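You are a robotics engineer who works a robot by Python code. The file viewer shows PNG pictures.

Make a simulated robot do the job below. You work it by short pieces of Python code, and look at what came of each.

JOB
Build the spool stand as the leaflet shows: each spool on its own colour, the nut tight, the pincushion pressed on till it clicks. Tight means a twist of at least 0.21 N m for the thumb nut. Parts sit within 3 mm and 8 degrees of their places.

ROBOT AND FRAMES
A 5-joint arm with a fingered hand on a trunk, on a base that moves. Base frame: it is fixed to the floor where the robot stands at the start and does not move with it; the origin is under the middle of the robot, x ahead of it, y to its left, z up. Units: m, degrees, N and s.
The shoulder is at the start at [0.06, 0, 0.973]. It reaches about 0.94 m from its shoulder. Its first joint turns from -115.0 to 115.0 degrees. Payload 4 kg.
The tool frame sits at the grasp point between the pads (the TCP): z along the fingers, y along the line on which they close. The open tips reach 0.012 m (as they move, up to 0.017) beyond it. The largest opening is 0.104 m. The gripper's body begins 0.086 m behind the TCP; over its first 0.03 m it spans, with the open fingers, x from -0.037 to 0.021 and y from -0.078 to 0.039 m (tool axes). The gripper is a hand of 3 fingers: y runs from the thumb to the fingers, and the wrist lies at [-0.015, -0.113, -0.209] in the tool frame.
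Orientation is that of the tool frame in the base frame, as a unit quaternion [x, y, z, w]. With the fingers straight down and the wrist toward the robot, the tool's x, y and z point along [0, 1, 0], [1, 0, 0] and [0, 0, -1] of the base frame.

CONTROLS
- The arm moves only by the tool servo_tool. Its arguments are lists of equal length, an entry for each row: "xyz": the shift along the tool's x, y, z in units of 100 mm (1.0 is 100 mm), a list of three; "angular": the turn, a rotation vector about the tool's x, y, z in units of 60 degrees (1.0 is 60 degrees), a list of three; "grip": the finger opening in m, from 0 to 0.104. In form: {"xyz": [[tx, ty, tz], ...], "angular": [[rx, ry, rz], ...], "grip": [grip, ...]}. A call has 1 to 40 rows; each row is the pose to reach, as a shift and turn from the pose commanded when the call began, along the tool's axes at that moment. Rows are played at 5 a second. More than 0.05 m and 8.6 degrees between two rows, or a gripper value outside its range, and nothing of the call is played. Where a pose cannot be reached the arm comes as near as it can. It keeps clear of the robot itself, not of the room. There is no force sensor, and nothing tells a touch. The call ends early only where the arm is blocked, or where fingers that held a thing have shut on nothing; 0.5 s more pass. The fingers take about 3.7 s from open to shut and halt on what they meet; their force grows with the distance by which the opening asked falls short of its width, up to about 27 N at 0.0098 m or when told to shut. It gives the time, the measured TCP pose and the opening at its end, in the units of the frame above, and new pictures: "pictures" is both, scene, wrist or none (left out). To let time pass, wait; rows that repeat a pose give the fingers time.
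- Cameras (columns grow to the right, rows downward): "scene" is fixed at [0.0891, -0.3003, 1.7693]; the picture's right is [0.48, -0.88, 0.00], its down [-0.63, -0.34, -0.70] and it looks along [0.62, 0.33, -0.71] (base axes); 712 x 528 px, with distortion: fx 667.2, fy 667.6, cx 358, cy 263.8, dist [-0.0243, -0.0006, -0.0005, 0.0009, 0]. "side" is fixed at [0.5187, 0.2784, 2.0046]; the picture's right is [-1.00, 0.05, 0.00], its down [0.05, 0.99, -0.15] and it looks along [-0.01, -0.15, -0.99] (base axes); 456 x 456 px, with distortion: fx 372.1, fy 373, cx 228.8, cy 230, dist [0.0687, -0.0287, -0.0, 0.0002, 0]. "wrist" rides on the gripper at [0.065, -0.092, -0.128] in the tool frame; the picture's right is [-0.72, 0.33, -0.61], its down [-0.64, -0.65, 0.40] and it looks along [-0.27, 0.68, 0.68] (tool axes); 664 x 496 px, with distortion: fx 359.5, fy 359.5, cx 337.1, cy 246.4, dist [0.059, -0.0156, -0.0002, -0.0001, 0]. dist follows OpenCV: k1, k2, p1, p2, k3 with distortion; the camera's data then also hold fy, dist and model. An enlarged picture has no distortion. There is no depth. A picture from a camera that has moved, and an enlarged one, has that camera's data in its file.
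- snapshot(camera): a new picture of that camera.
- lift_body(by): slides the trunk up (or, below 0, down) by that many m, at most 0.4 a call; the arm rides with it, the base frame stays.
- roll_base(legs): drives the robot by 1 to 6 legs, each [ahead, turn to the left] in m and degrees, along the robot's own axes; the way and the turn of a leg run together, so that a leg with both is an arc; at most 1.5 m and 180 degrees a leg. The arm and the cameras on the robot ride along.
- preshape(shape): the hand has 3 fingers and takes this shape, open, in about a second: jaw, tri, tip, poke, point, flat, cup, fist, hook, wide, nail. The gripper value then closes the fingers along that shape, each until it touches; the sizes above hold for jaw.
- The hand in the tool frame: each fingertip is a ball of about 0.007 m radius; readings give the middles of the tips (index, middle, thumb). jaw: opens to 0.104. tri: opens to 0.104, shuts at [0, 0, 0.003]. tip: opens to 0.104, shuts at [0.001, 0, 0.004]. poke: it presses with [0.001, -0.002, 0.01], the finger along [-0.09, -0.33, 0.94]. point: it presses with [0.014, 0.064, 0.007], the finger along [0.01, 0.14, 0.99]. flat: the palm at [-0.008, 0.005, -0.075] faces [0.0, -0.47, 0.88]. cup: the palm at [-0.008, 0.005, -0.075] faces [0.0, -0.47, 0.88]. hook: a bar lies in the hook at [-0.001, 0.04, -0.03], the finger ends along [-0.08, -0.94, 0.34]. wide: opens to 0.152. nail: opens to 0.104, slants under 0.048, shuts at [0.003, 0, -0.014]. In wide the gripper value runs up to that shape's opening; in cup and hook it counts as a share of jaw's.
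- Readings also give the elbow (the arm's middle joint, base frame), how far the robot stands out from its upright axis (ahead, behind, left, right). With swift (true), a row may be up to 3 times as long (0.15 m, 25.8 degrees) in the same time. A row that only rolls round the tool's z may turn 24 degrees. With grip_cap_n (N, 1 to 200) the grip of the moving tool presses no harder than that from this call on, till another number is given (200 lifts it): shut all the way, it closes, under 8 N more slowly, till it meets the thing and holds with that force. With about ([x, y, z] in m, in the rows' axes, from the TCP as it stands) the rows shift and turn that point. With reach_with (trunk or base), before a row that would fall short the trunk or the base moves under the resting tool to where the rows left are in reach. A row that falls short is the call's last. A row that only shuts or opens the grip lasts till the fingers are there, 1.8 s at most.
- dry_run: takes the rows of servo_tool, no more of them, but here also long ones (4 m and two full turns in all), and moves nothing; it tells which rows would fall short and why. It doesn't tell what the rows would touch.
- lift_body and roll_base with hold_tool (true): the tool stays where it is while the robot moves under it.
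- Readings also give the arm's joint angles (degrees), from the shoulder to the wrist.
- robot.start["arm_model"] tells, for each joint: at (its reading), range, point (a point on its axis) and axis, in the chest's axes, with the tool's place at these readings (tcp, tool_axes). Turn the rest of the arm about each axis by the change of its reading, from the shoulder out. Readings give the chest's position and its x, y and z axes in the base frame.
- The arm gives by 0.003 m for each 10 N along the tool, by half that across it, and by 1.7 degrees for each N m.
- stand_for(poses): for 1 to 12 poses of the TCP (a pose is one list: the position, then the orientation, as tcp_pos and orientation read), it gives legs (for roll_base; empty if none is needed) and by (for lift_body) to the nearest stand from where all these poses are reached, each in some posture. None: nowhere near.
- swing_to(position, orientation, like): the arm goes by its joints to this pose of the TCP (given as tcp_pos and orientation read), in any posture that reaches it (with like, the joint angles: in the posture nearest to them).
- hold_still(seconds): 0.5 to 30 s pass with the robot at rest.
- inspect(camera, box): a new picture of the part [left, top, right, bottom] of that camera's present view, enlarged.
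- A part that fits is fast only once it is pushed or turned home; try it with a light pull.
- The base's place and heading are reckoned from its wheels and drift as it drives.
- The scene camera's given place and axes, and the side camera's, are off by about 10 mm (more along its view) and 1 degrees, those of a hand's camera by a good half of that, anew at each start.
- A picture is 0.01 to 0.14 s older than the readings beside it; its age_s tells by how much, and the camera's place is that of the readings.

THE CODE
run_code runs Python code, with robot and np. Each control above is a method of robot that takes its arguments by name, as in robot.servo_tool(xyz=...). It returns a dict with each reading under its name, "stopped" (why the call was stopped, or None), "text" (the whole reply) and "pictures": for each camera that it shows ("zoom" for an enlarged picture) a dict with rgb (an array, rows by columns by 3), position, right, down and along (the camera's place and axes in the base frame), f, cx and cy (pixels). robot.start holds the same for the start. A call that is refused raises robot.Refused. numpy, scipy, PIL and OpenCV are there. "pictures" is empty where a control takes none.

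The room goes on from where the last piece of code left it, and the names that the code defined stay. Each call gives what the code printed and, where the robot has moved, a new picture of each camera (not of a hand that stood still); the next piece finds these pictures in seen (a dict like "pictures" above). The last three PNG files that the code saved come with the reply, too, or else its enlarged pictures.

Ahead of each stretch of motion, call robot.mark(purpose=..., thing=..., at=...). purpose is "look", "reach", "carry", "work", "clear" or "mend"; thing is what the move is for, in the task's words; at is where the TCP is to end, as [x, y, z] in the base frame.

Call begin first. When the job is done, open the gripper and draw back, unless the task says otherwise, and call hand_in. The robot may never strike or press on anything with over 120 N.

Request:
begin()

```text
The code runs in /workdir/runs/start0.
clock: 0.0
tcp_pos: [0.2236, 0.4771, 1.2026]
orientation: [0.182, 0.983, 0.001, -0.003]
finger_gap: 0.1035
shape: jaw
fingertips: [[0.0058, 0.0574, 0.0034], [-0.0117, 0.0593, 0.0042], [0.0013, -0.0587, 0.0017]]
joint angles: [-69.3, 1.9, 0.0, 77.7, 0.0, 63.4, 0.5]
elbow: [0.0764, 0.0446, 1.3113]
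trunk travel left (down, up): [-0.486, 0.504]
robot x, y, heading: [-0.003, 0.0001, -0.2]
stands out: [0.286, 0.286, 0.547, 0.326]
chest position: [-0.0003, -0.0001, 0.9728]
chest axes: [[1.0, 0.0, 0.0], [0.0, 1.0, -0.0002], [0.0, 0.0002, 1.0]]
at 0 s; pictures: scene, wrist, side
```

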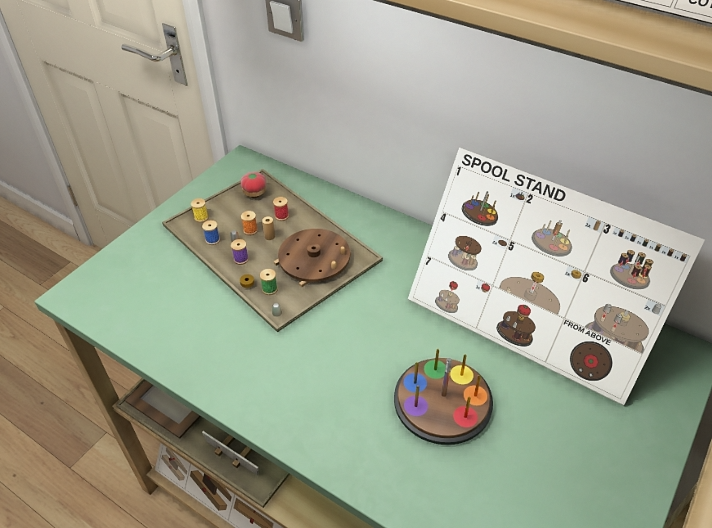

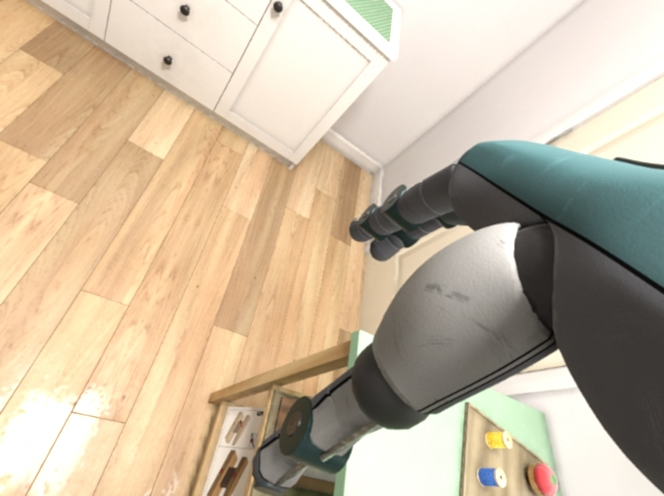

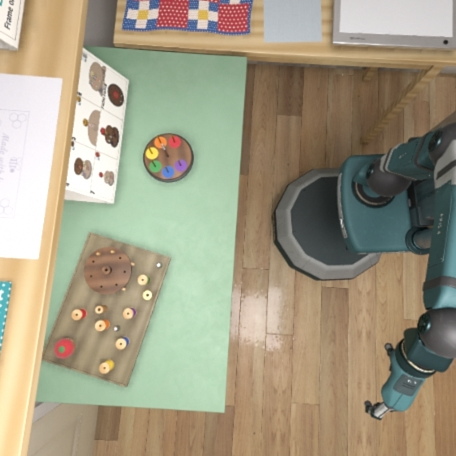

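```python
from PIL import Image
import cv2
print(robot.start.keys())
print(robot.start['arm_model'])
def zoom(cam, box, name):
    r = robot.inspect(camera=cam, box=box)
    p = r['pictures']['zoom']
    Image.fromarray(p['rgb']).save(name)
    print(name, p['rgb'].shape, {k:v for k,v in p.items() if k!='rgb'})
    return p
z1=zoom('scene',[400,140,712,410],'leaf.png')
z2=zoom('scene',[155,155,390,340],'tray.png')
z3=zoom('scene',[380,335,510,455],'base.png')
```

```text
dict_keys(['stopped', 'text', 'clock', 'tcp_pos', 'orientation', 'finger_gap', 'shape', 'fingertips', 'joint angles', 'elbow', 'trunk travel left (down, up)', 'robot x, y, heading', 'stands out', 'chest position', 'chest axes', 'pictures', 'arm_model'])
{'at': [-69.33, 1.89, 0.0, 77.66, 0.0, 63.45, 0.47], 'range': [[-112.0, 112.0], [-18.0, 155.0], [0.0, 0.0], [2.0, 147.0], [0.0, 0.0], [-115.0, 115.0], [-172.0, 172.0]], 'point': [[0.06, -0.0001, -0.0999], [0.06, -0.0002, 0.0001], [0.0612, 0.003, 0.1018], [0.0771, 0.0452, 0.338], [0.1141, 0.1433, 0.3954], [0.1979, 0.3652, 0.4391], [0.2127, 0.4046, 0.3832]], 'axis': [[0.0, 0.0002, -1.0], [-0.9356, 0.353, 0.0001], [0.0, 0.0, 0.0], [-0.9356, 0.353, 0.0001], [0.0, 0.0, 0.0], [-0.9356, 0.353, 0.0001], [0.2124, 0.5632, -0.7986]], 'slides': [False, False, False, False, False, False, False], 'tcp': [0.2235, 0.4769, 0.23], 'tool_axes': [[-0.9333, 0.3591, 0.005], [0.3591, 0.9333, 0.0001], [-0.0047, 0.0019, -1.0]]}
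leaf.png (526, 712, 3) {'position': array([ 0.0891, -0.3003,  1.7693]), 'right': array([ 0.4769, -0.879 ,  0.    ]), 'down': array([-0.6269, -0.3401, -0.7009]), 'along': array([ 0.6161,  0.3343, -0.7132]), 'f': 1291.5, 'cx': 7.8, 'cy': 240.8, 'age_s': 0.108}
tray.png (526, 712, 3) {'position': array([ 0.0891, -0.3003,  1.7693]), 'right': array([ 0.4769, -0.879 ,  0.    ]), 'down': array([-0.6269, -0.3401, -0.7009]), 'along': array([ 0.6161,  0.3343, -0.7132]), 'f': 1892.3, 'cx': 599.4, 'cy': 309.2, 'age_s': 0.108}
base.png (526, 712, 3) {'position': array([ 0.0891, -0.3003,  1.7693]), 'right': array([ 0.4769, -0.879 ,  0.    ]), 'down': array([-0.6269, -0.3401, -0.7009]), 'along': array([ 0.6161,  0.3343, -0.7132]), 'f': 2910.3, 'cx': -24.5, 'cy': -310.6, 'age_s': 0.108}
at 0 s; pictures: leaf.png, tray.png, base.png
```

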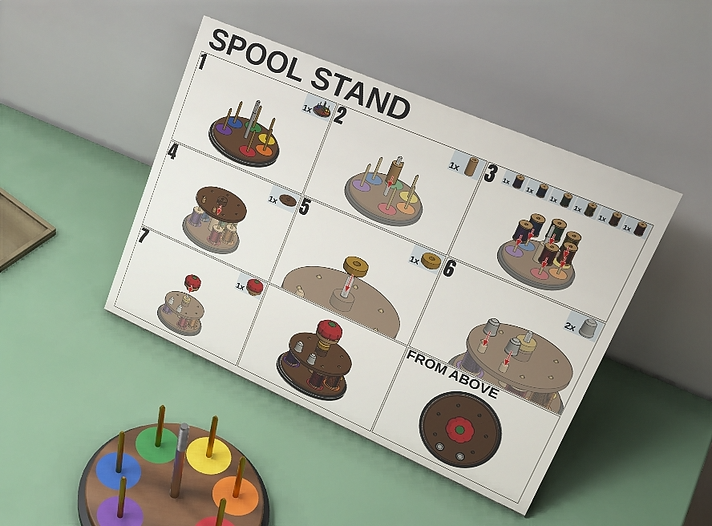

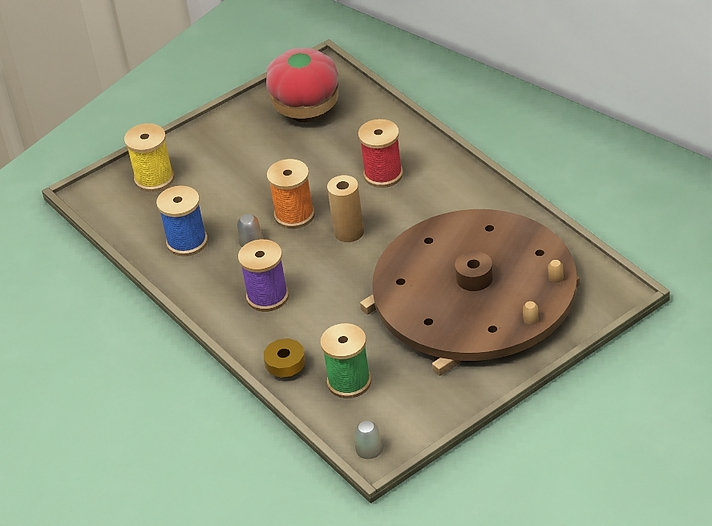

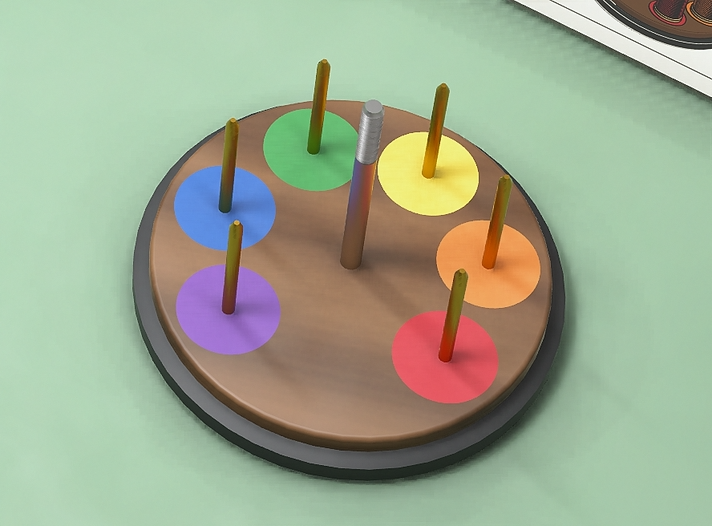

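```python
z=zoom('scene',[440,160,610,275],'l1.png')
z=zoom('scene',[585,215,700,300],'l2.png')
z=zoom('scene',[420,215,535,300],'l3.png')
```

```text
l1.png (526, 712, 3) {'position': array([ 0.0891, -0.3003,  1.7693]), 'right': array([ 0.4769, -0.879 ,  0.    ]), 'down': array([-0.6269, -0.3401, -0.7009]), 'along': array([ 0.6161,  0.3343, -0.7132]), 'f': 2782.7, 'cx': -342.1, 'cy': 456.3, 'age_s': 0.108}
l2.png (526, 712, 3) {'position': array([ 0.0891, -0.3003,  1.7693]), 'right': array([ 0.4769, -0.879 ,  0.    ]), 'down': array([-0.6269, -0.3401, -0.7009]), 'along': array([ 0.6161,  0.3343, -0.7132]), 'f': 4080.9, 'cx': -1391.1, 'cy': 301.2, 'age_s': 0.108}
l3.png (526, 712, 3) {'position': array([ 0.0891, -0.3003,  1.7693]), 'right': array([ 0.4769, -0.879 ,  0.    ]), 'down': array([-0.6269, -0.3401, -0.7009]), 'along': array([ 0.6161,  0.3343, -0.7132]), 'f': 4123.2, 'cx': -383.2, 'cy': 301.6, 'age_s': 0.108}
at 0 s; pictures: l1.png, l2.png, l3.png
```

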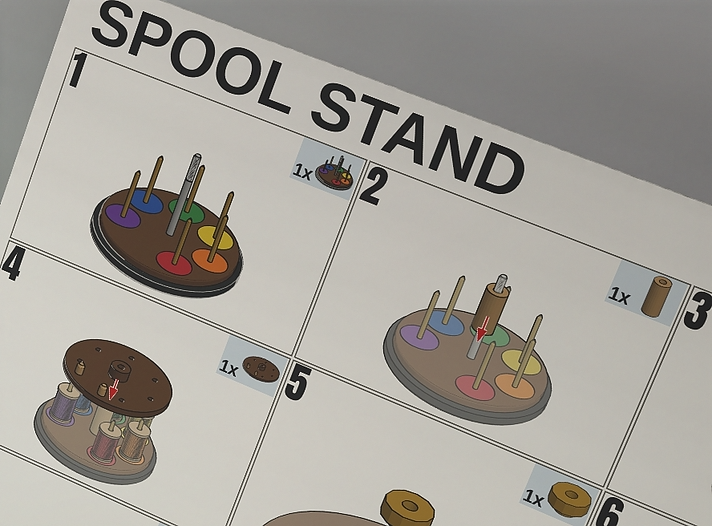

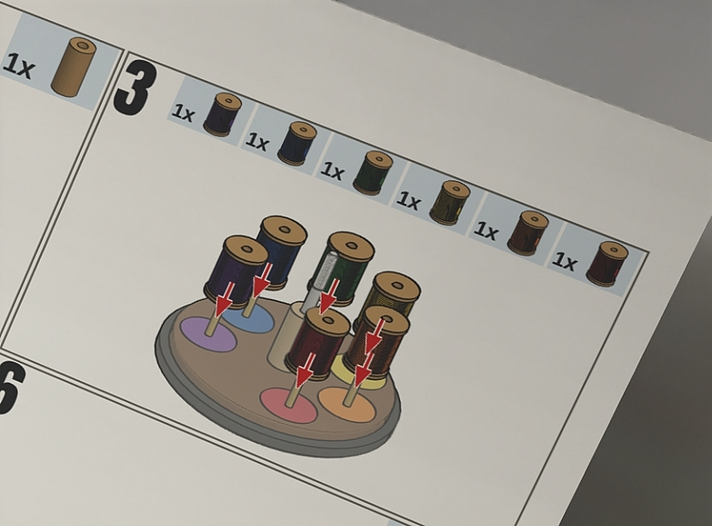

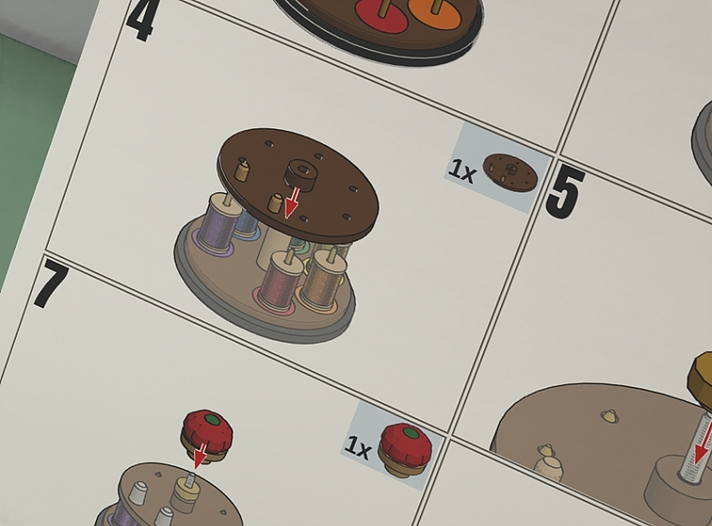

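```python
z=zoom('scene',[480,255,595,355],'l4.png')
z=zoom('scene',[555,290,675,390],'l5.png')
z=zoom('scene',[410,255,520,340],'l6.png')
```

```text
l4.png (526, 712, 3) {'position': array([ 0.0891, -0.3003,  1.7693]), 'right': array([ 0.4769, -0.879 ,  0.    ]), 'down': array([-0.6269, -0.3401, -0.7009]), 'along': array([ 0.6161,  0.3343, -0.7132]), 'f': 3500.0, 'cx': -587.6, 'cy': 45.8, 'age_s': 0.108}
l5.png (526, 712, 3) {'position': array([ 0.0891, -0.3003,  1.7693]), 'right': array([ 0.4769, -0.879 ,  0.    ]), 'down': array([-0.6269, -0.3401, -0.7009]), 'along': array([ 0.6161,  0.3343, -0.7132]), 'f': 3485.8, 'cx': -991.8, 'cy': -137.4, 'age_s': 0.108}
l6.png (526, 712, 3) {'position': array([ 0.0891, -0.3003,  1.7693]), 'right': array([ 0.4769, -0.879 ,  0.    ]), 'down': array([-0.6269, -0.3401, -0.7009]), 'along': array([ 0.6161,  0.3343, -0.7132]), 'f': 4127.1, 'cx': -306.6, 'cy': 54.1, 'age_s': 0.108}
at 0 s; pictures: l4.png, l5.png, l6.png
```

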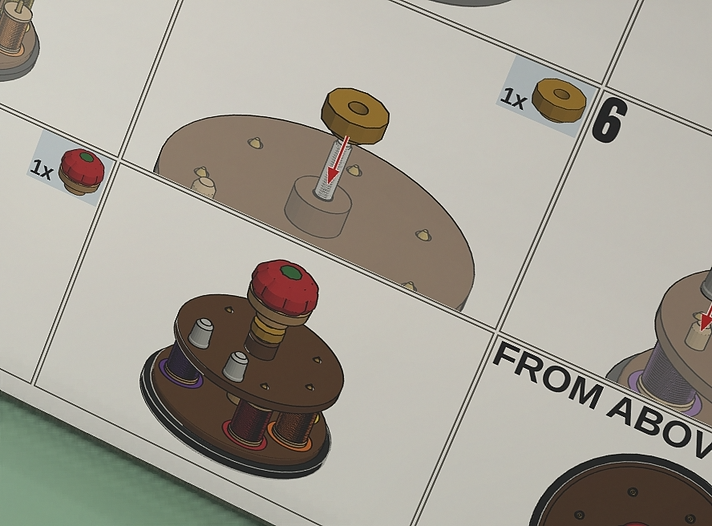

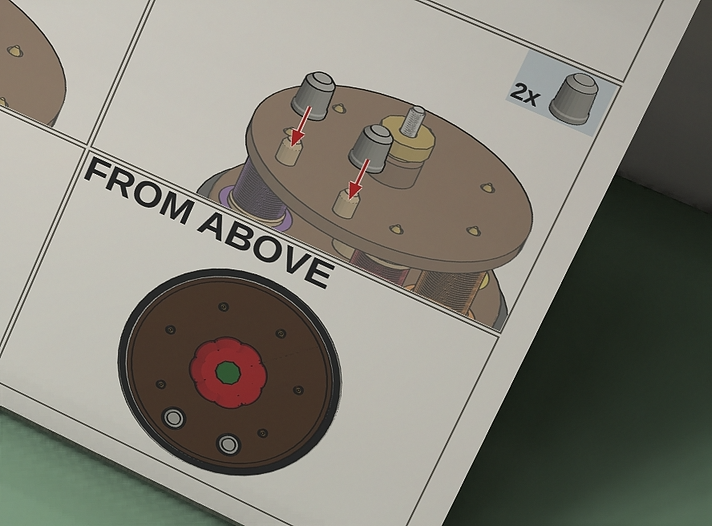

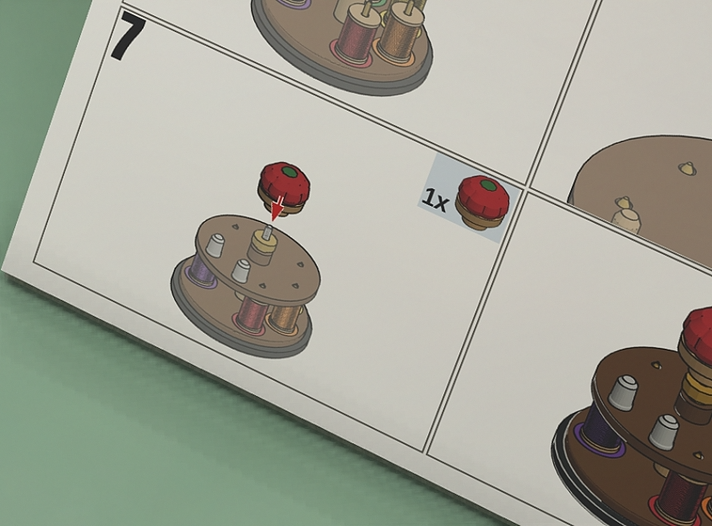

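```python
s1=zoom('side',[35,225,185,395],'s1.png')
s2=zoom('side',[130,120,206,196],'s2.png')
s3=zoom('side',[55,45,145,205],'s3.png')
```

```text
s1.png (456, 456, 3) {'position': array([0.5187, 0.2784, 2.0046]), 'right': array([-0.9989,  0.046 ,  0.    ]), 'down': array([ 0.0455,  0.9877, -0.1498]), 'along': array([-0.0069, -0.1497, -0.9887]), 'f': 1012.9, 'cx': 546.5, 'cy': 13.5, 'age_s': 0.109}
s2.png (456, 456, 3) {'position': array([0.5187, 0.2784, 2.0046]), 'right': array([-0.9989,  0.046 ,  0.    ]), 'down': array([ 0.0455,  0.9877, -0.1498]), 'along': array([-0.0069, -0.1497, -0.9887]), 'f': 2243.4, 'cx': 592.7, 'cy': 658.5, 'age_s': 0.109}
s3.png (456, 456, 3) {'position': array([0.5187, 0.2784, 2.0046]), 'right': array([-0.9989,  0.046 ,  0.    ]), 'down': array([ 0.0455,  0.9877, -0.1498]), 'along': array([-0.0069, -0.1497, -0.9887]), 'f': 1081.8, 'cx': 597.1, 'cy': 527.4, 'age_s': 0.109}
at 0 s; pictures: s1.png, s2.png, s3.png
```

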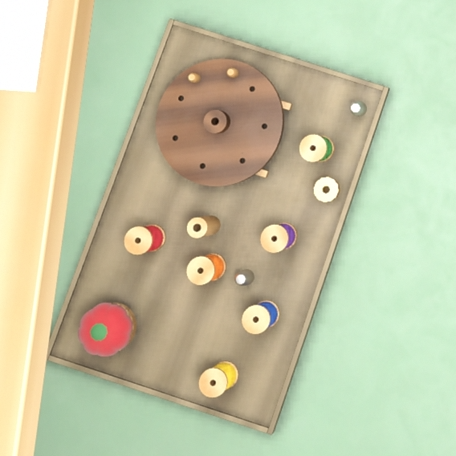

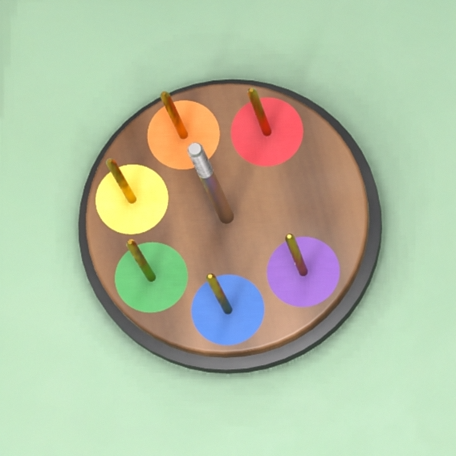

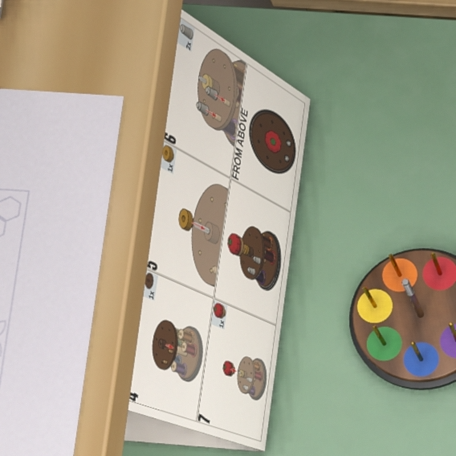

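```python
from scipy.spatial.transform import Rotation as Rot
from scipy.optimize import least_squares
np.set_printoptions(precision=4, suppress=True, linewidth=160)
for k,p in robot.start['pictures'].items(): print(k,{a:b for a,b in p.items() if a!='rgb'})
def ray0(p,uv):
    d=p['along']+p['right']*(uv[0]-p['cx'])/p['f']+p['down']*(uv[1]-p['cy'])/p['f']
    return np.array(p['position']),d/np.linalg.norm(d)
def tri(rays):
    A=np.zeros((3,3));b=np.zeros(3)
    for o,d in rays:
        M=np.eye(3)-np.outer(d,d);A+=M;b+=M@o
    x=np.linalg.solve(A,b)
    return x,[round(float(np.linalg.norm(np.cross(x-o,d)))*1000,2) for o,d in rays]
for n,a,b in [('yellow',(145,136),(213,382)),('blue',(178,199),(256,319)),('purple',(260,254),(274,238)),('green',(343,339),(313,148)),('orange',(287,173),(200,270)),('red',(378,131),(137,240)),('sleeve',(343,185),(197,228)),('nut',(283,353),(326,189)),('hub',(473,264),(215,121)),('hole',(492,329),(252,89)),('th1',(366,426),(355,107)),('th2',(247,218),(241,279)),('cush',(299,61),(98,331)),('traycorner',(372,497),(388,88))]:
    print(n,*tri([ray0(z2,a),ray0(s1,b)]))
for n,a,b in [('rodtop',(373,106),(195,149)),('rodbot',(351,264),(227,218)),('purptop',(236,223),(289,237)),('purpbot',(229,310),(303,272)),('redtop',(461,271),(252,91)),('redbot',(445,357),(267,132)),('greenbot',(313,150),(151,277))]:
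    print(n,*tri([ray0(z3,a),ray0(s2,b)]))
```

```text
scene {'position': array([ 0.0891, -0.3003,  1.7693]), 'right': array([ 0.4769, -0.879 ,  0.    ]), 'down': array([-0.6269, -0.3401, -0.7009]), 'along': array([ 0.6161,  0.3343, -0.7132]), 'f': 667.2, 'cx': 358.0, 'cy': 263.8, 'fy': 667.6, 'dist': array([-0.0243, -0.0006, -0.0005,  0.0009,  0.    ]), 'model': 'radial', 'age_s': 0.108}
wrist {'position': array([0.1301, 0.4154, 1.3325]), 'right': array([0.7908, 0.0451, 0.6104]), 'down': array([ 0.3627, -0.8378, -0.408 ]), 'along': array([ 0.4931,  0.5441, -0.6789]), 'f': 359.5, 'cx': 337.1, 'cy': 246.4, 'fy': 359.5, 'dist': array([ 0.059 , -0.0156, -0.0002, -0.0001,  0.    ]), 'model': 'radial', 'age_s': 0.122}
side {'position': array([0.5187, 0.2784, 2.0046]), 'right': array([-0.9989,  0.046 ,  0.    ]), 'down': array([ 0.0455,  0.9877, -0.1498]), 'along': array([-0.0069, -0.1497, -0.9887]), 'f': 372.1, 'cx': 228.8, 'cy': 230.0, 'fy': 373.0, 'dist': array([ 0.0687, -0.0287, -0.    ,  0.0002,  0.    ]), 'model': 'radial', 'age_s': 0.109}
yellow [0.8789 0.4977 0.8646] [11.74, 11.74]
blue [0.833  0.4334 0.8658] [10.69, 10.69]
purple [0.8127 0.3478 0.8678] [10.32, 10.32]
green [0.7694 0.2512 0.8706] [9.0, 9.0]
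orange [0.892  0.3792 0.8685] [11.89, 11.89]
red [0.9588 0.344  0.8733] [12.34, 12.34]
sleeve [0.8947 0.3332 0.874 ] [10.76, 10.76]
nut [0.7615 0.2972 0.8413] [9.45, 9.45]
hub [0.8793 0.217  0.8628] [10.51, 10.51]
hole [0.8425 0.1813 0.8488] [9.72, 9.72]
th1 [0.7257 0.2066 0.8521] [8.73, 8.73]
th2 [0.8545 0.3919 0.8484] [10.58, 10.58]
cush [0.9962 0.4381 0.8778] [13.67, 13.67]
traycorner [0.6925 0.184  0.8285] [7.45, 7.45]
rodtop [ 0.6899 -0.1377  0.9518] [6.8, 6.8]
rodbot [ 0.6906 -0.1384  0.8532] [6.13, 6.13]
purptop [ 0.6506 -0.1063  0.9092] [6.31, 6.31]
purpbot [ 0.6509 -0.1069  0.853 ] [5.9, 5.9]
redtop [ 0.6673 -0.1837  0.9127] [6.07, 6.07]
redbot [ 0.6678 -0.1842  0.857 ] [5.86, 5.86]
greenbot [ 0.7305 -0.1062  0.855 ] [7.13, 7.13]
at 0 s; pictures: none, as the robot has not moved
```

```python
SZ={'scene':(712,528),'side':(456,456),'wrist':(664,496)}
def zat(cam,u,v,k=6,name=None):
    W,H=SZ[cam]; w,h=W/k,H/k
    l=min(max(u-w/2,0),W-w); t=min(max(v-h/2,0),H-h)
    r=robot.inspect(camera=cam,box=[int(round(l)),int(round(t)),int(round(l+w)),int(round(t+h))])
    p=r['pictures']['zoom']; p['cam']=cam
    if name: Image.fromarray(p['rgb']).save(name)
    return p
def mont(ps,name,cols=2,scale=1):
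    ims=[p['rgb'] if isinstance(p,dict) else p for p in ps]
    h=max(i.shape[0] for i in ims);w=max(i.shape[1] for i in ims)
    rows=(len(ims)+cols-1)//cols
    M=np.zeros((rows*h,cols*w,3),np.uint8)
    for i,im in enumerate(ims): M[(i//cols)*h:(i//cols)*h+im.shape[0],(i%cols)*w:(i%cols)*w+im.shape[1]]=im
    if scale!=1: M=cv2.resize(M,None,fx=scale,fy=scale,interpolation=cv2.INTER_CUBIC)
    Image.fromarray(M).save(name)
A1=zat('scene',222,225); A2=zat('scene',265,205); A3=zat('scene',325,258); A4=zat('scene',265,292); A5=zat('scene',444,395,5)
mont([A1,A2,A3,A4],'a.png')
B1=zat('side',110,265); B2=zat('side',140,285); B3=zat('side',80,335); B4=zat('side',115,352); B5=zat('side',168,158); B6=zat('side',390,395)
mont([B1,B2,B3,B4,B5,B6],'b.png',3)
W1=zat('wrist',510,450,5); W2=zat('wrist',360,350,5)
mont([W1,W2],'w.png')
print(robot.inspect(camera='wrist',box=[0,0,100,100])['text'])
```

```text
5.15 times; it has an f, cx and cy of its own
at 0 s; pictures: a.png, b.png, w.png
```

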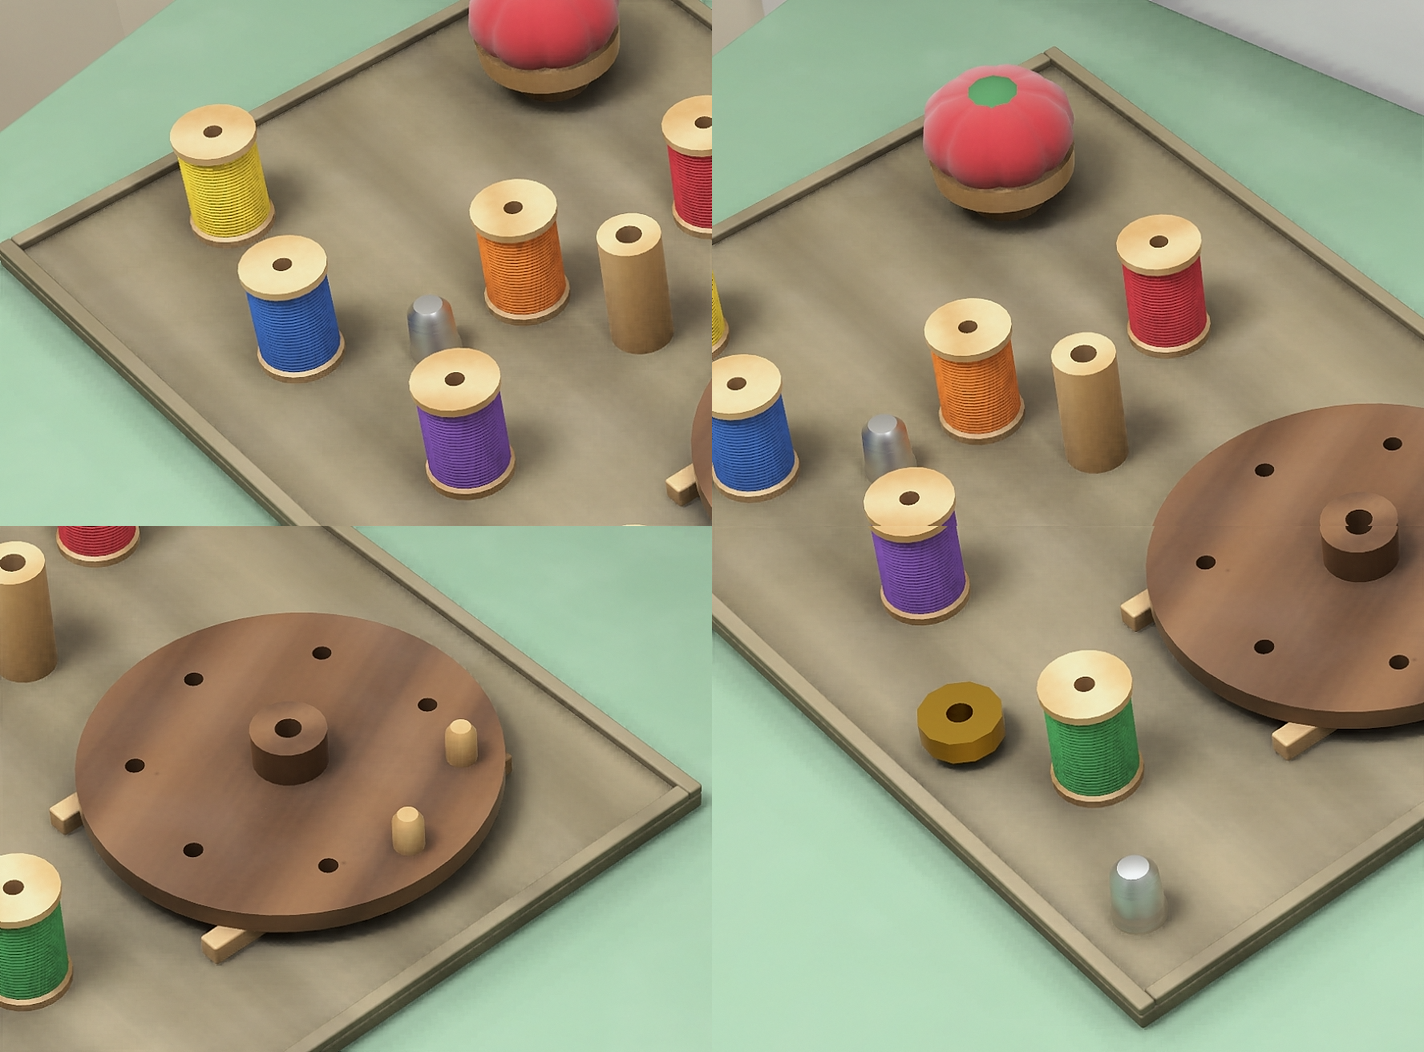

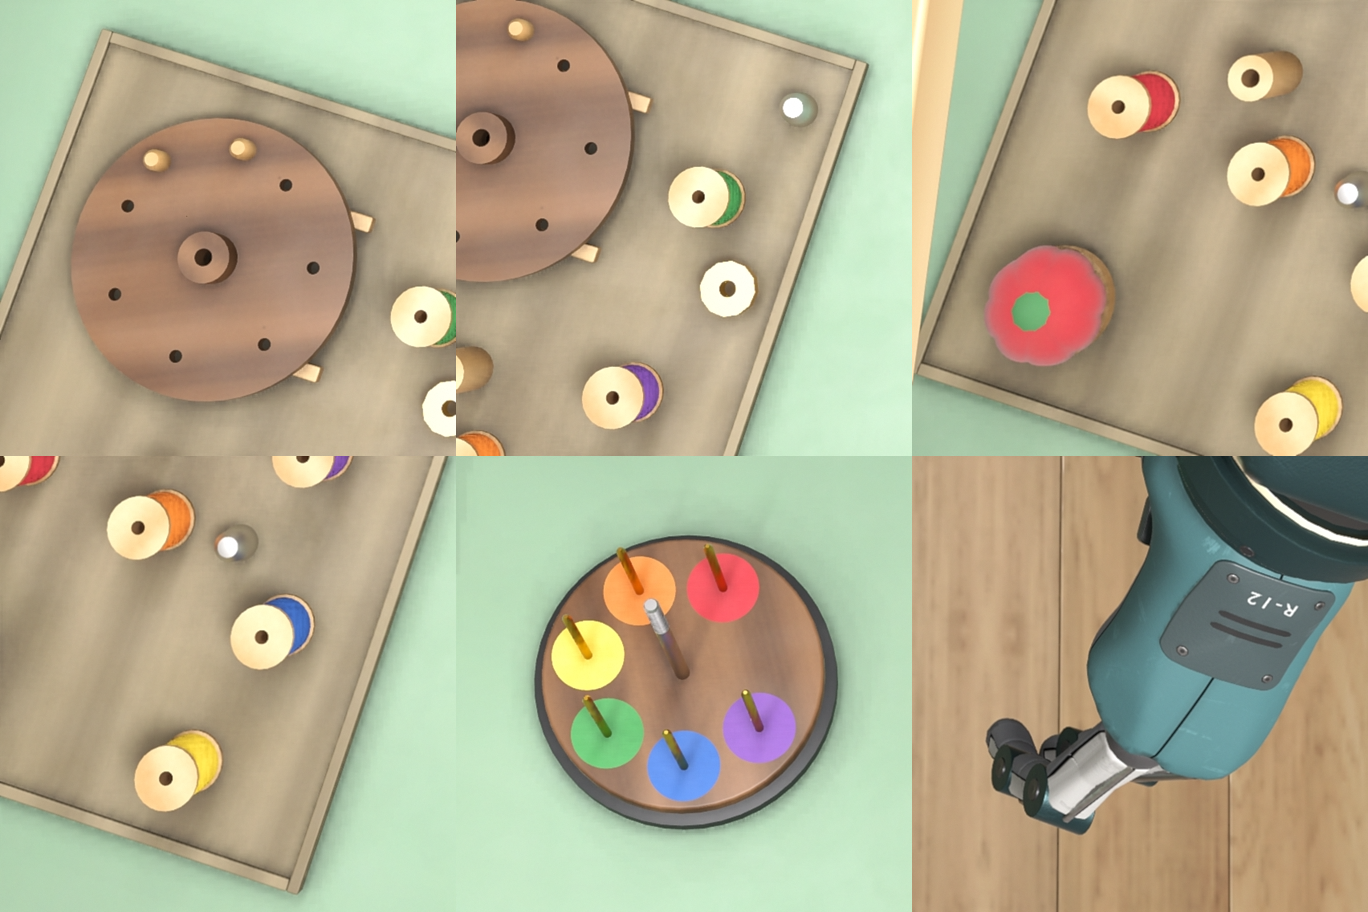

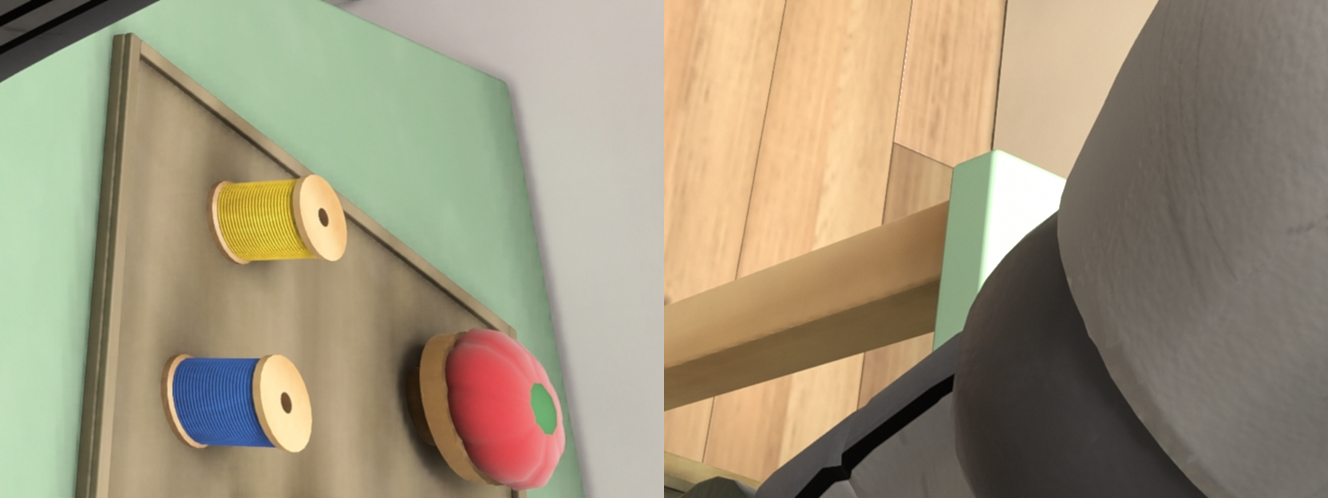

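```python
from scipy import ndimage as ndi
def blob(p,uv,r=25,thr=0.6):
    # centroid of the region round uv that differs in colour from its surround
    im=cv2.GaussianBlur(p['rgb'].astype(np.float32),(0,0),0.7)
    u,v=uv; ang=np.linspace(0,2*np.pi,48,endpoint=False); rs=np.arange(0,r,0.25)
    c=np.array(uv,float)
    for it in range(3):
        pts=[]
        for a in ang:
            xs=c[0]+rs*np.cos(a); ys=c[1]+rs*np.sin(a)
            pr=np.stack([ndi.map_coordinates(im[...,k],[ys,xs],order=1,mode='nearest') for k in range(3)],1)
            g=np.linalg.norm(ndi.gaussian_filter1d(pr,2.5,axis=0,order=1),axis=1); g[:int(len(rs)*0.2)]=0
            i=np.argmax(g); pts.append((xs[i],ys[i]))
        pts=np.array(pts,np.float32); keep=np.ones(len(pts),bool)
        for j in range(5):
            (ex,ey),(ea,eb),th=cv2.fitEllipse(pts[keep]); t=np.radians(th)
            q=(pts-[ex,ey])@np.array([[np.cos(t),-np.sin(t)],[np.sin(t),np.cos(t)]])
            res=(np.hypot(q[:,0]/(ea/2),q[:,1]/(eb/2))-1)*min(ea,eb)/2
            keep=np.abs(res)<max(0.4,2.0*np.median(np.abs(res))*1.48)
        c=np.array([ex,ey])
    return c,(round(ea,1),round(eb,1)),int(keep.sum())
def meta(p): return {k:v for k,v in p.items() if k!='rgb'}
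OBS=[]
def add(p,name,uv,r=None,s=0.4,verbose=True):
    if r:
        c,ax,n=blob(p,uv,r)
        if verbose: print(p['cam'],name,c.round(2),ax,n)
        if np.linalg.norm(c-uv)>max(3,r*0.3): print('  SKIP',name); return
    else: c=np.array(uv,float); s=max(s,1.0)
    OBS.append((meta(p),name,c,s))
for n,uv in dict(yellow=(212,131),blue=(282,264),purple=(455,379),orange=(513,207),sleeve=(629,234)).items(): add(A1,n,uv,18)
add(A2,'red',(447,241),18); add(A2,'cush',(280,91),32)
for n,uv in dict(h0=(427,179),h1=(321,127),h2=(193,153),h3=(134,239),h4=(193,324),h5=(328,339),hub=(287,202)).items(): add(A3,n,uv,18)
add(A3,'peg0',(461,199),13,1); add(A3,'peg1',(408,288),13,1)
add(A4,'green',(372,158),18); add(A4,'nut',(247,186),20); add(A4,'th1',(421,341),19); add(A1,'th2',(428,305),18,1)
for n,uv in dict(h0=(127,206),h1=(114,294),h2=(175,356),h3=(264,344),h4=(313,268),h5=(286,185),hub=(203,257),green=(420,317)).items(): add(B1,n,uv,14)
add(B1,'peg0',(152,160)); add(B1,'peg1',(239,148))
add(B2,'nut',(271,289),15); add(B2,'th1',(337,107),14); add(B2,'purple',(156,397),14)
add(B3,'red',(206,107),14); add(B3,'sleeve',(338,78),15); add(B3,'orange',(346,174),14); add(B3,'cush',(119,311),28)
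add(B4,'blue',(261,181),14); add(B4,'yellow',(166,322),14); add(B4,'th2',(228,91),14)
add(W1,'yellow',(323,217),15); add(W1,'blue',(286,402),15); add(W1,'cush',(543,408),30,1)
add(W2,'tabFL',(332,151))
C1=zat('scene',40,300); C2=zat('side',224,412); C3=zat('scene',240,146)
mont([A5,C1,C2,C3],'a.png')
```

```text
scene yellow [212.22 131.1 ] (11.8, 19.2) 48
scene blue [281.75 264.02] (12.9, 19.8) 48
scene purple [454.3  378.61] (13.7, 20.2) 48
scene orange [512.71 207.11] (12.7, 19.2) 48
scene sleeve [628.29 234.09] (17.4, 26.4) 48
scene red [446.42 241.25] (12.1, 18.7) 48
scene cush [280.11  90.55] (30.1, 49.4) 43
scene h0 [427.05 178.3 ] (13.4, 19.4) 48
scene h1 [321.37 126.58] (13.0, 19.0) 48
scene h2 [193.26 152.83] (13.2, 19.2) 48
scene h3 [134.39 239.23] (13.8, 19.7) 48
scene h4 [192.82 323.57] (14.3, 20.2) 48
scene h5 [327.83 339.05] (14.5, 20.1) 48
scene hub [287.72 201.76] (18.9, 27.1) 48
scene peg0 [460.2  200.09] (14.7, 21.3) 48
scene peg1 [407.15 287.82] (15.5, 21.6) 48
scene green [371.94 157.75] (15.1, 21.1) 48
scene nut [247.04 186.33] (19.0, 26.9) 48
scene th1 [420.56 340.9 ] (24.2, 32.6) 48
scene th2 [427.55 305.07] (21.7, 29.1) 40
side h0 [127.27 205.6 ] (12.0, 12.6) 48
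side h1 [114.41 293.83] (12.2, 13.0) 48
side h2 [175.16 355.84] (12.2, 13.1) 48
side h3 [263.81 344.02] (12.3, 13.0) 48
side h4 [312.75 267.49] (12.3, 12.7) 48
side h5 [285.43 184.73] (12.0, 12.6) 48
side hub [202.76 256.83] (16.9, 17.7) 48
side green [420.19 316.11] (12.4, 13.0) 48
side nut [271.04 288.36] (16.1, 16.7) 48
side th1 [336.59 107.31] (20.0, 20.5) 48
side purple [156.05 397.38] (12.5, 13.5) 48
side red [205.78 106.57] (12.8, 13.6) 48
side sleeve [337.93  77.87] (17.7, 18.6) 48
side orange [345.58 173.82] (13.0, 13.9) 48
side cush [118.36 311.16] (36.6, 39.7) 48
side blue [261.15 180.68] (13.0, 13.8) 48
side yellow [165.4  322.11] (13.3, 14.1) 48
side th2 [227.33  90.81] (20.3, 21.2) 48
wrist yellow [322.92 216.92] (8.6, 19.0) 48
wrist blue [285.78 402.41] (9.9, 21.5) 48
wrist cush [543.35 408.19] (22.6, 53.2) 46
at 0 s; pictures: a.png
```

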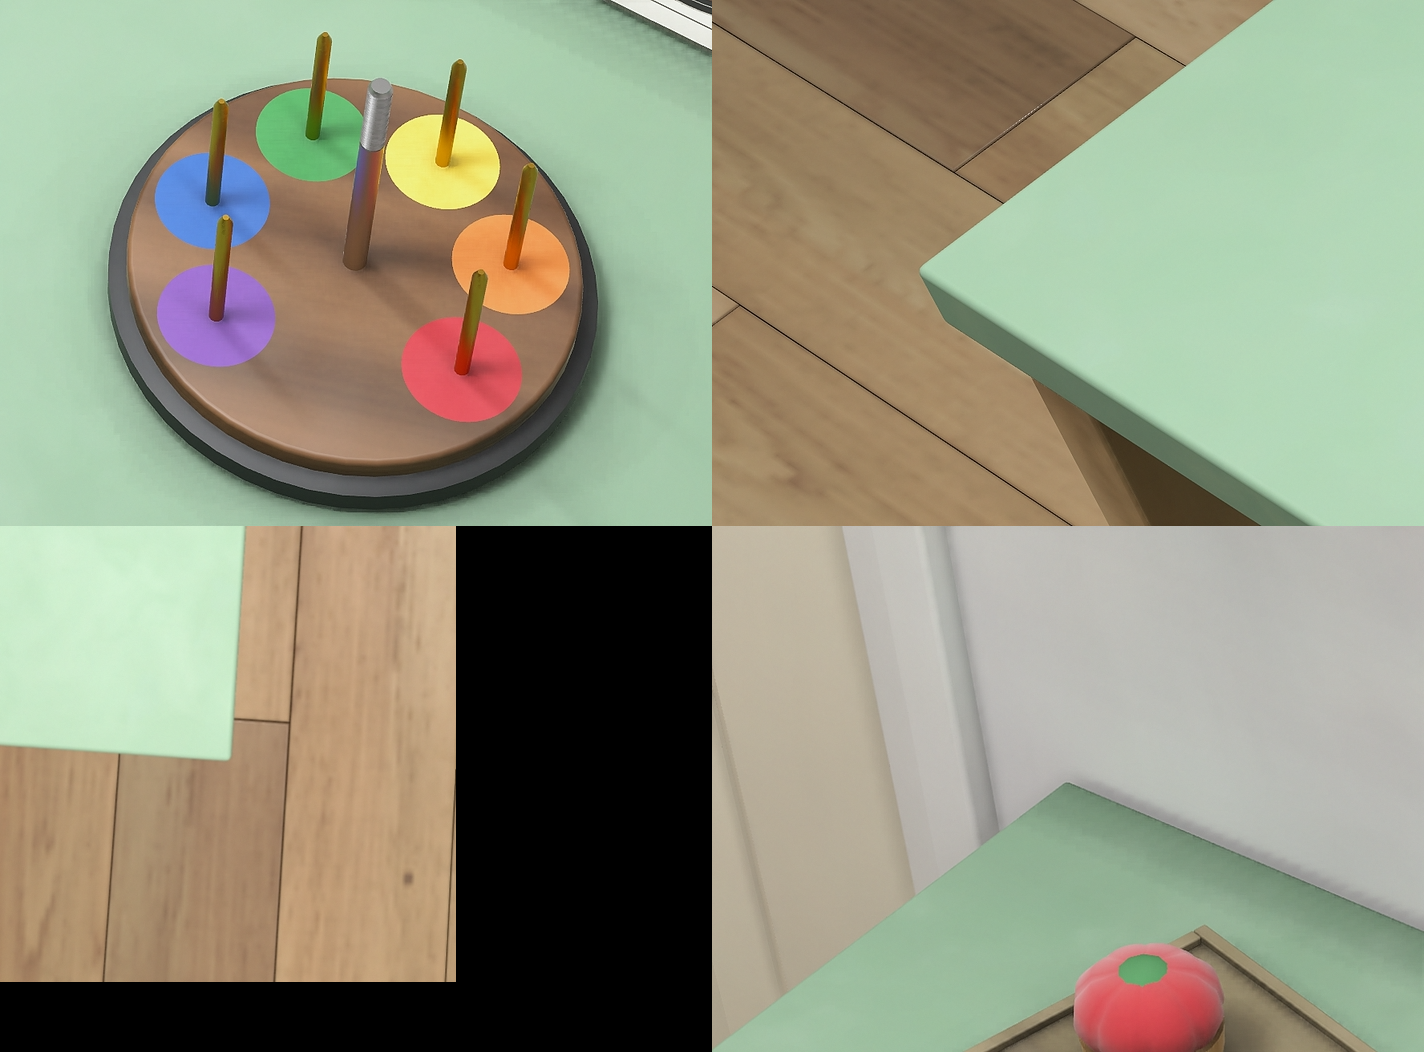

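```python
COL=['purple','blue','green','yellow','orange','red']
def blob2(p,uv,r0,r1):
    im=cv2.GaussianBlur(p['rgb'].astype(np.float32),(0,0),0.7)
    ang=np.linspace(0,2*np.pi,90,endpoint=False); rs=np.arange(r0,r1,0.25); c=np.array(uv,float)
    pts=[]
    for a in ang:
        xs=c[0]+rs*np.cos(a); ys=c[1]+rs*np.sin(a)
        pr=np.stack([ndi.map_coordinates(im[...,k],[ys,xs],order=1,mode='nearest') for k in range(3)],1)
        g=np.linalg.norm(ndi.gaussian_filter1d(pr,2.5,axis=0,order=1),axis=1)
        i=np.argmax(g); pts.append((xs[i],ys[i]))
    pts=np.array(pts,np.float32)
    def resid(e):
        (ex,ey),(ea,eb),th=e;t=np.radians(th)
        q=(pts-[ex,ey])@np.array([[np.cos(t),-np.sin(t)],[np.sin(t),np.cos(t)]])
        return (np.hypot(q[:,0]/(ea/2+1e-9),q[:,1]/(eb/2+1e-9))-1)*min(ea,eb)/2
    rng=np.random.default_rng(0);best=None
    for k in range(400):
        e=cv2.fitEllipse(pts[rng.choice(len(pts),6,replace=False)])
        if not (r0<min(e[1]) and max(e[1])<2.4*r1): continue
        keep=np.abs(resid(e))<0.7
        if best is None or keep.sum()>best.sum(): best=keep
    keep=best
    for j in range(3):
        e=cv2.fitEllipse(pts[keep]); keep=np.abs(resid(e))<0.7
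    return np.array(e[0]),np.round(e[1],1),int(keep.sum()),pts[keep]
def add2(p,name,uv,r0,r1,s=0.4):
    c,ax,n,_=blob2(p,uv,r0,r1); print(p['cam'],name,c.round(2),ax,n); OBS.append((meta(p),name,c,s))
for n,uv in zip(COL,[(216,315),(212,200),(312,134),(442,161),(510,263),(461,369)]): add2(A5,'p_'+n,uv,40,66)
for n,uv in zip(COL,[(303,271),(228,309),(151,277),(132,198),(183,134),(267,131)]): add2(B5,'p_'+n,uv,30,41)
for n,uv in zip(COL,[(225.5,217),(221,101.5),(324.5,34),(460,62),(530,165.5),(480.5,271.5)]): add(A5,'t_'+n,uv,None,1.5)
add(A5,'rod',(380,86),13,0.7); add(B5,'rod',(194.5,149.5))
add(C1,'tabFL',(207,270)); add(C2,'tabFL',(230,234)); add(C3,'tabBL',(355,256)); add(W1,'tabBL',(507,82))
def onz(p,uv,z):
    o,d=ray0(p,uv); return o+d*(z-o[2])/d[2]
print(onz(C2,(290,196),0),onz(C1,(244,171),0),onz(C1,(423,37),0),onz(W2,(230,143),0))
CAL={c:np.zeros(6) for c in ['scene','side','wrist']}
def campose(p,cal=None):
    cal=CAL[p['cam']] if cal is None else cal
    R=np.stack([p['right'],p['down'],p['along']],1); U,_,Vt=np.linalg.svd(R); R=U@Vt
    return np.array(p['position'])+R@cal[:3], R@Rot.from_rotvec(cal[3:]).as_matrix()
def proj(p,X,cal=None):
    o,R=campose(p,cal); q=(np.asarray(X)-o)@R
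    return np.stack([p['cx']+p['f']*q[...,0]/q[...,2],p['cy']+p['f']*q[...,1]/q[...,2]],-1)
def ray(p,uv):
    o,R=campose(p); d=R@np.array([(uv[0]-p['cx'])/p['f'],(uv[1]-p['cy'])/p['f'],1]); return o,d/np.linalg.norm(d)
def onz(p,uv,z):
    o,d=ray(p,uv); return o+d*(z-o[2])/d[2]
PT={}
def BA(verbose=True):
    names=sorted({o[1] for o in OBS if isinstance(o[1],str)})
    for n in names:
        if n not in PT:
            rs=[ray(o[0],o[2]) for o in OBS if isinstance(o[1],str) and o[1]==n]
            PT[n]=tri(rs)[0] if len(rs)>1 else rs[0][0]+rs[0][1]*(0.9-rs[0][0][2])/rs[0][1][2]
    cams=list(CAL)
    x0=np.concatenate([CAL[c] for c in cams]+[PT[n] for n in names])
    def f(x):
        cal={c:x[6*i:6*i+6] for i,c in enumerate(cams)}; P={n:x[6*len(cams)+3*i:6*len(cams)+3*i+3] for i,n in enumerate(names)}
        r=[(proj(p,P[n] if isinstance(n,str) else n,cal[p['cam']])-uv)/s for p,n,uv,s in OBS]
        for c in cams:
            k=0.55 if c=='wrist' else 1
            r.append(cal[c]/(k*np.array([.007,.007,.012,.012,.012,.012])))
        for grp in (COL,['h%d'%i for i in range(6)],['p_'+c for c in COL],['t_'+c for c in COL],['tabFL','tabBL'],['th1','th2'],['peg0','peg1']):
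            z=np.array([P[g][2] for g in grp]); r.append((z-z.mean())/0.0001)
        for c in COL: r.append((P['t_'+c][:2]-P['p_'+c][:2])/0.00005)
        for n in names:
            if n.startswith('fl'): r.append([P[n][2]/0.0005])
        return np.concatenate(r)
    s=least_squares(f,x0,x_scale=0.001,loss='soft_l1',f_scale=2)
    x=s.x
    for i,c in enumerate(cams): CAL[c]=x[6*i:6*i+6]
    for i,n in enumerate(names): PT[n]=x[6*len(cams)+3*i:6*len(cams)+3*i+3]
    cov=np.linalg.inv(s.jac.T@s.jac); sd=np.sqrt(np.diag(cov))
    if verbose:
        print('cost',s.cost,len(s.fun))
        for i,c in enumerate(cams): print(c,CAL[c][:3]*1000,np.degrees(CAL[c][3:]),sd[6*i:6*i+3]*1000)
        for i,n in enumerate(names): print(n,PT[n],(sd[6*len(cams)+3*i:][:3]*1000).round(2))
        for (p,n,uv,sg) in OBS:
            e=proj(p,PT[n] if isinstance(n,str) else n)-uv
            if np.linalg.norm(e)>2.5*sg: print('  big',p['cam'],n,e.round(1))
BA()
```

```text
scene p_purple [215.67 315.2 ] [101.5 118.9] 85
scene p_blue [211.88 200.45] [ 95.9 115.5] 80
scene p_green [311.96 134.39] [ 92.3 113.9] 57
scene p_yellow [442.13 161.48] [ 93.  115.6] 85
scene p_orange [510.24 263.93] [ 97.3 119.4] 78
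scene p_red [461.2  369.05] [102.6 122.5] 85
side p_purple [302.8 271.4] [70.2 73.2] 86
side p_blue [227.37 309.42] [70.4 73.3] 87
side p_green [150.8  276.92] [70.1 73.2] 86
side p_yellow [131.43 198.89] [69.5 73.1] 87
side p_orange [183.   134.43] [68.8 72.6] 80
side p_red [266.54 131.43] [68.9 72.5] 88
scene rod [380.48  85.22] (15.4, 19.5) 44
[0.5178 0.868  0.    ] [ 0.9745  1.4923 -0.    ] [ 1.1119  1.4818 -0.    ] [1.1391 1.03   0.    ]
cost 12.569716340784574 196
scene [ 2.6917 -9.6008 -7.8359] [-0.0814  0.2632  0.8885] [5.4395 4.2798 7.1727]
side [3.1141 5.7952 5.4454] [-0.1624 -0.1873 -0.5435] [5.0919 4.6943 6.767 ]
wrist [-1.4118  1.6048 -0.1996] [-0.2989 -1.0867  0.495 ] [3.6272 3.5124 5.3814]
blue [0.8368 0.4372 0.8722] [8.32 5.7  7.91]
cush [1.0019 0.4429 0.8804] [10.    6.35  7.88]
green [0.7749 0.2563 0.8722] [7.52 5.11 7.92]
h0 [0.9307 0.1942 0.8461] [9.03 5.76 8.14]
h1 [0.9365 0.2388 0.8461] [9.12 5.75 8.14]
h2 [0.9051 0.2712 0.8461] [8.83 5.63 8.14]
h3 [0.8603 0.2669 0.8461] [8.38 5.45 8.14]
h4 [0.8357 0.2291 0.8461] [8.11 5.35 8.14]
h5 [0.8498 0.1864 0.8461] [8.23 5.44 8.14]
hub [0.8872 0.2225 0.86  ] [8.59 5.55 8.02]
nut [0.7667 0.3023 0.8443] [7.54 5.14 8.19]
orange [0.8971 0.3837 0.8722] [8.84 5.75 7.92]
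p_blue [ 0.6995 -0.0832  0.8433] [6.97 5.92 8.28]
p_green [ 0.7402 -0.1027  0.8433] [7.34 6.17 8.28]
p_orange [ 0.7222 -0.1819  0.8433] [7.28 6.63 8.28]
p_purple [ 0.6589 -0.1028  0.8433] [6.65 5.91 8.28]
p_red [ 0.6771 -0.182   0.8433] [6.9  6.5  8.28]
p_yellow [ 0.7502 -0.1466  0.8433] [7.48 6.48 8.28]
peg0 [0.9139 0.1721 0.86  ] [8.84 5.73 8.03]
peg1 [0.87   0.1678 0.86  ] [8.4  5.55 8.03]
purple [0.8172 0.3525 0.8722] [8.02 5.38 7.92]
red [0.9656 0.3493 0.8722] [9.5  5.95 7.92]
rod [ 0.6997 -0.135   0.9409] [6.91 6.22 7.42]
sleeve [0.9001 0.3377 0.8761] [8.81 5.66 7.88]
t_blue [ 0.6995 -0.0832  0.9   ] [6.97 5.92 7.82]
t_green [ 0.7402 -0.1027  0.9   ] [7.34 6.17 7.82]
t_orange [ 0.7222 -0.1819  0.9   ] [7.28 6.63 7.82]
t_purple [ 0.6589 -0.1028  0.9   ] [6.65 5.91 7.82]
t_red [ 0.6771 -0.182   0.9   ] [6.9  6.5  7.82]
t_yellow [ 0.7502 -0.1466  0.9   ] [7.48 6.48 7.82]
tabBL [1.149  0.5876 0.8229] [12.1   7.67  8.58]
tabFL [0.5446 0.649  0.8229] [6.32 6.36 8.58]
th1 [0.7314 0.2126 0.8519] [7.13 4.97 8.12]
th2 [0.8594 0.3964 0.8519] [8.53 5.67 8.12]
yellow [0.8821 0.501  0.8722] [8.88 6.14 7.92]
at 0 s; pictures: none, as the robot has not moved
```

```python
def full(cam):
    W,H=SZ[cam]; p=robot.inspect(camera=cam,box=[0,0,W,H])['pictures']['zoom']; p['cam']=cam; return p
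F1=zat('scene',170,420,2.5); F2=zat('wrist',280,420,3); F3=zat('side',300,200,2); F4=zat('scene',560,60,2.3)
mont([F1,F2,F3,F4],'a.png')
def Rdown(az):
    a=np.radians(az); return np.array([[-np.sin(a),np.cos(a),0],[np.cos(a),np.sin(a),0],[0,0,-1]]).T
def pose(p,az): return list(map(float,p))+list(map(float,Rot.from_matrix(Rdown(az)).as_quat()))
try:
    print(robot.stand_for(poses=[pose([1.002,0.443,0.86],22),pose([0.70,-0.135,0.95],-31)])['text'])
except Exception as e: print(e)
```

```text
legs: None
by: None
at 0 s; pictures: scene, wrist, side, a.png
```

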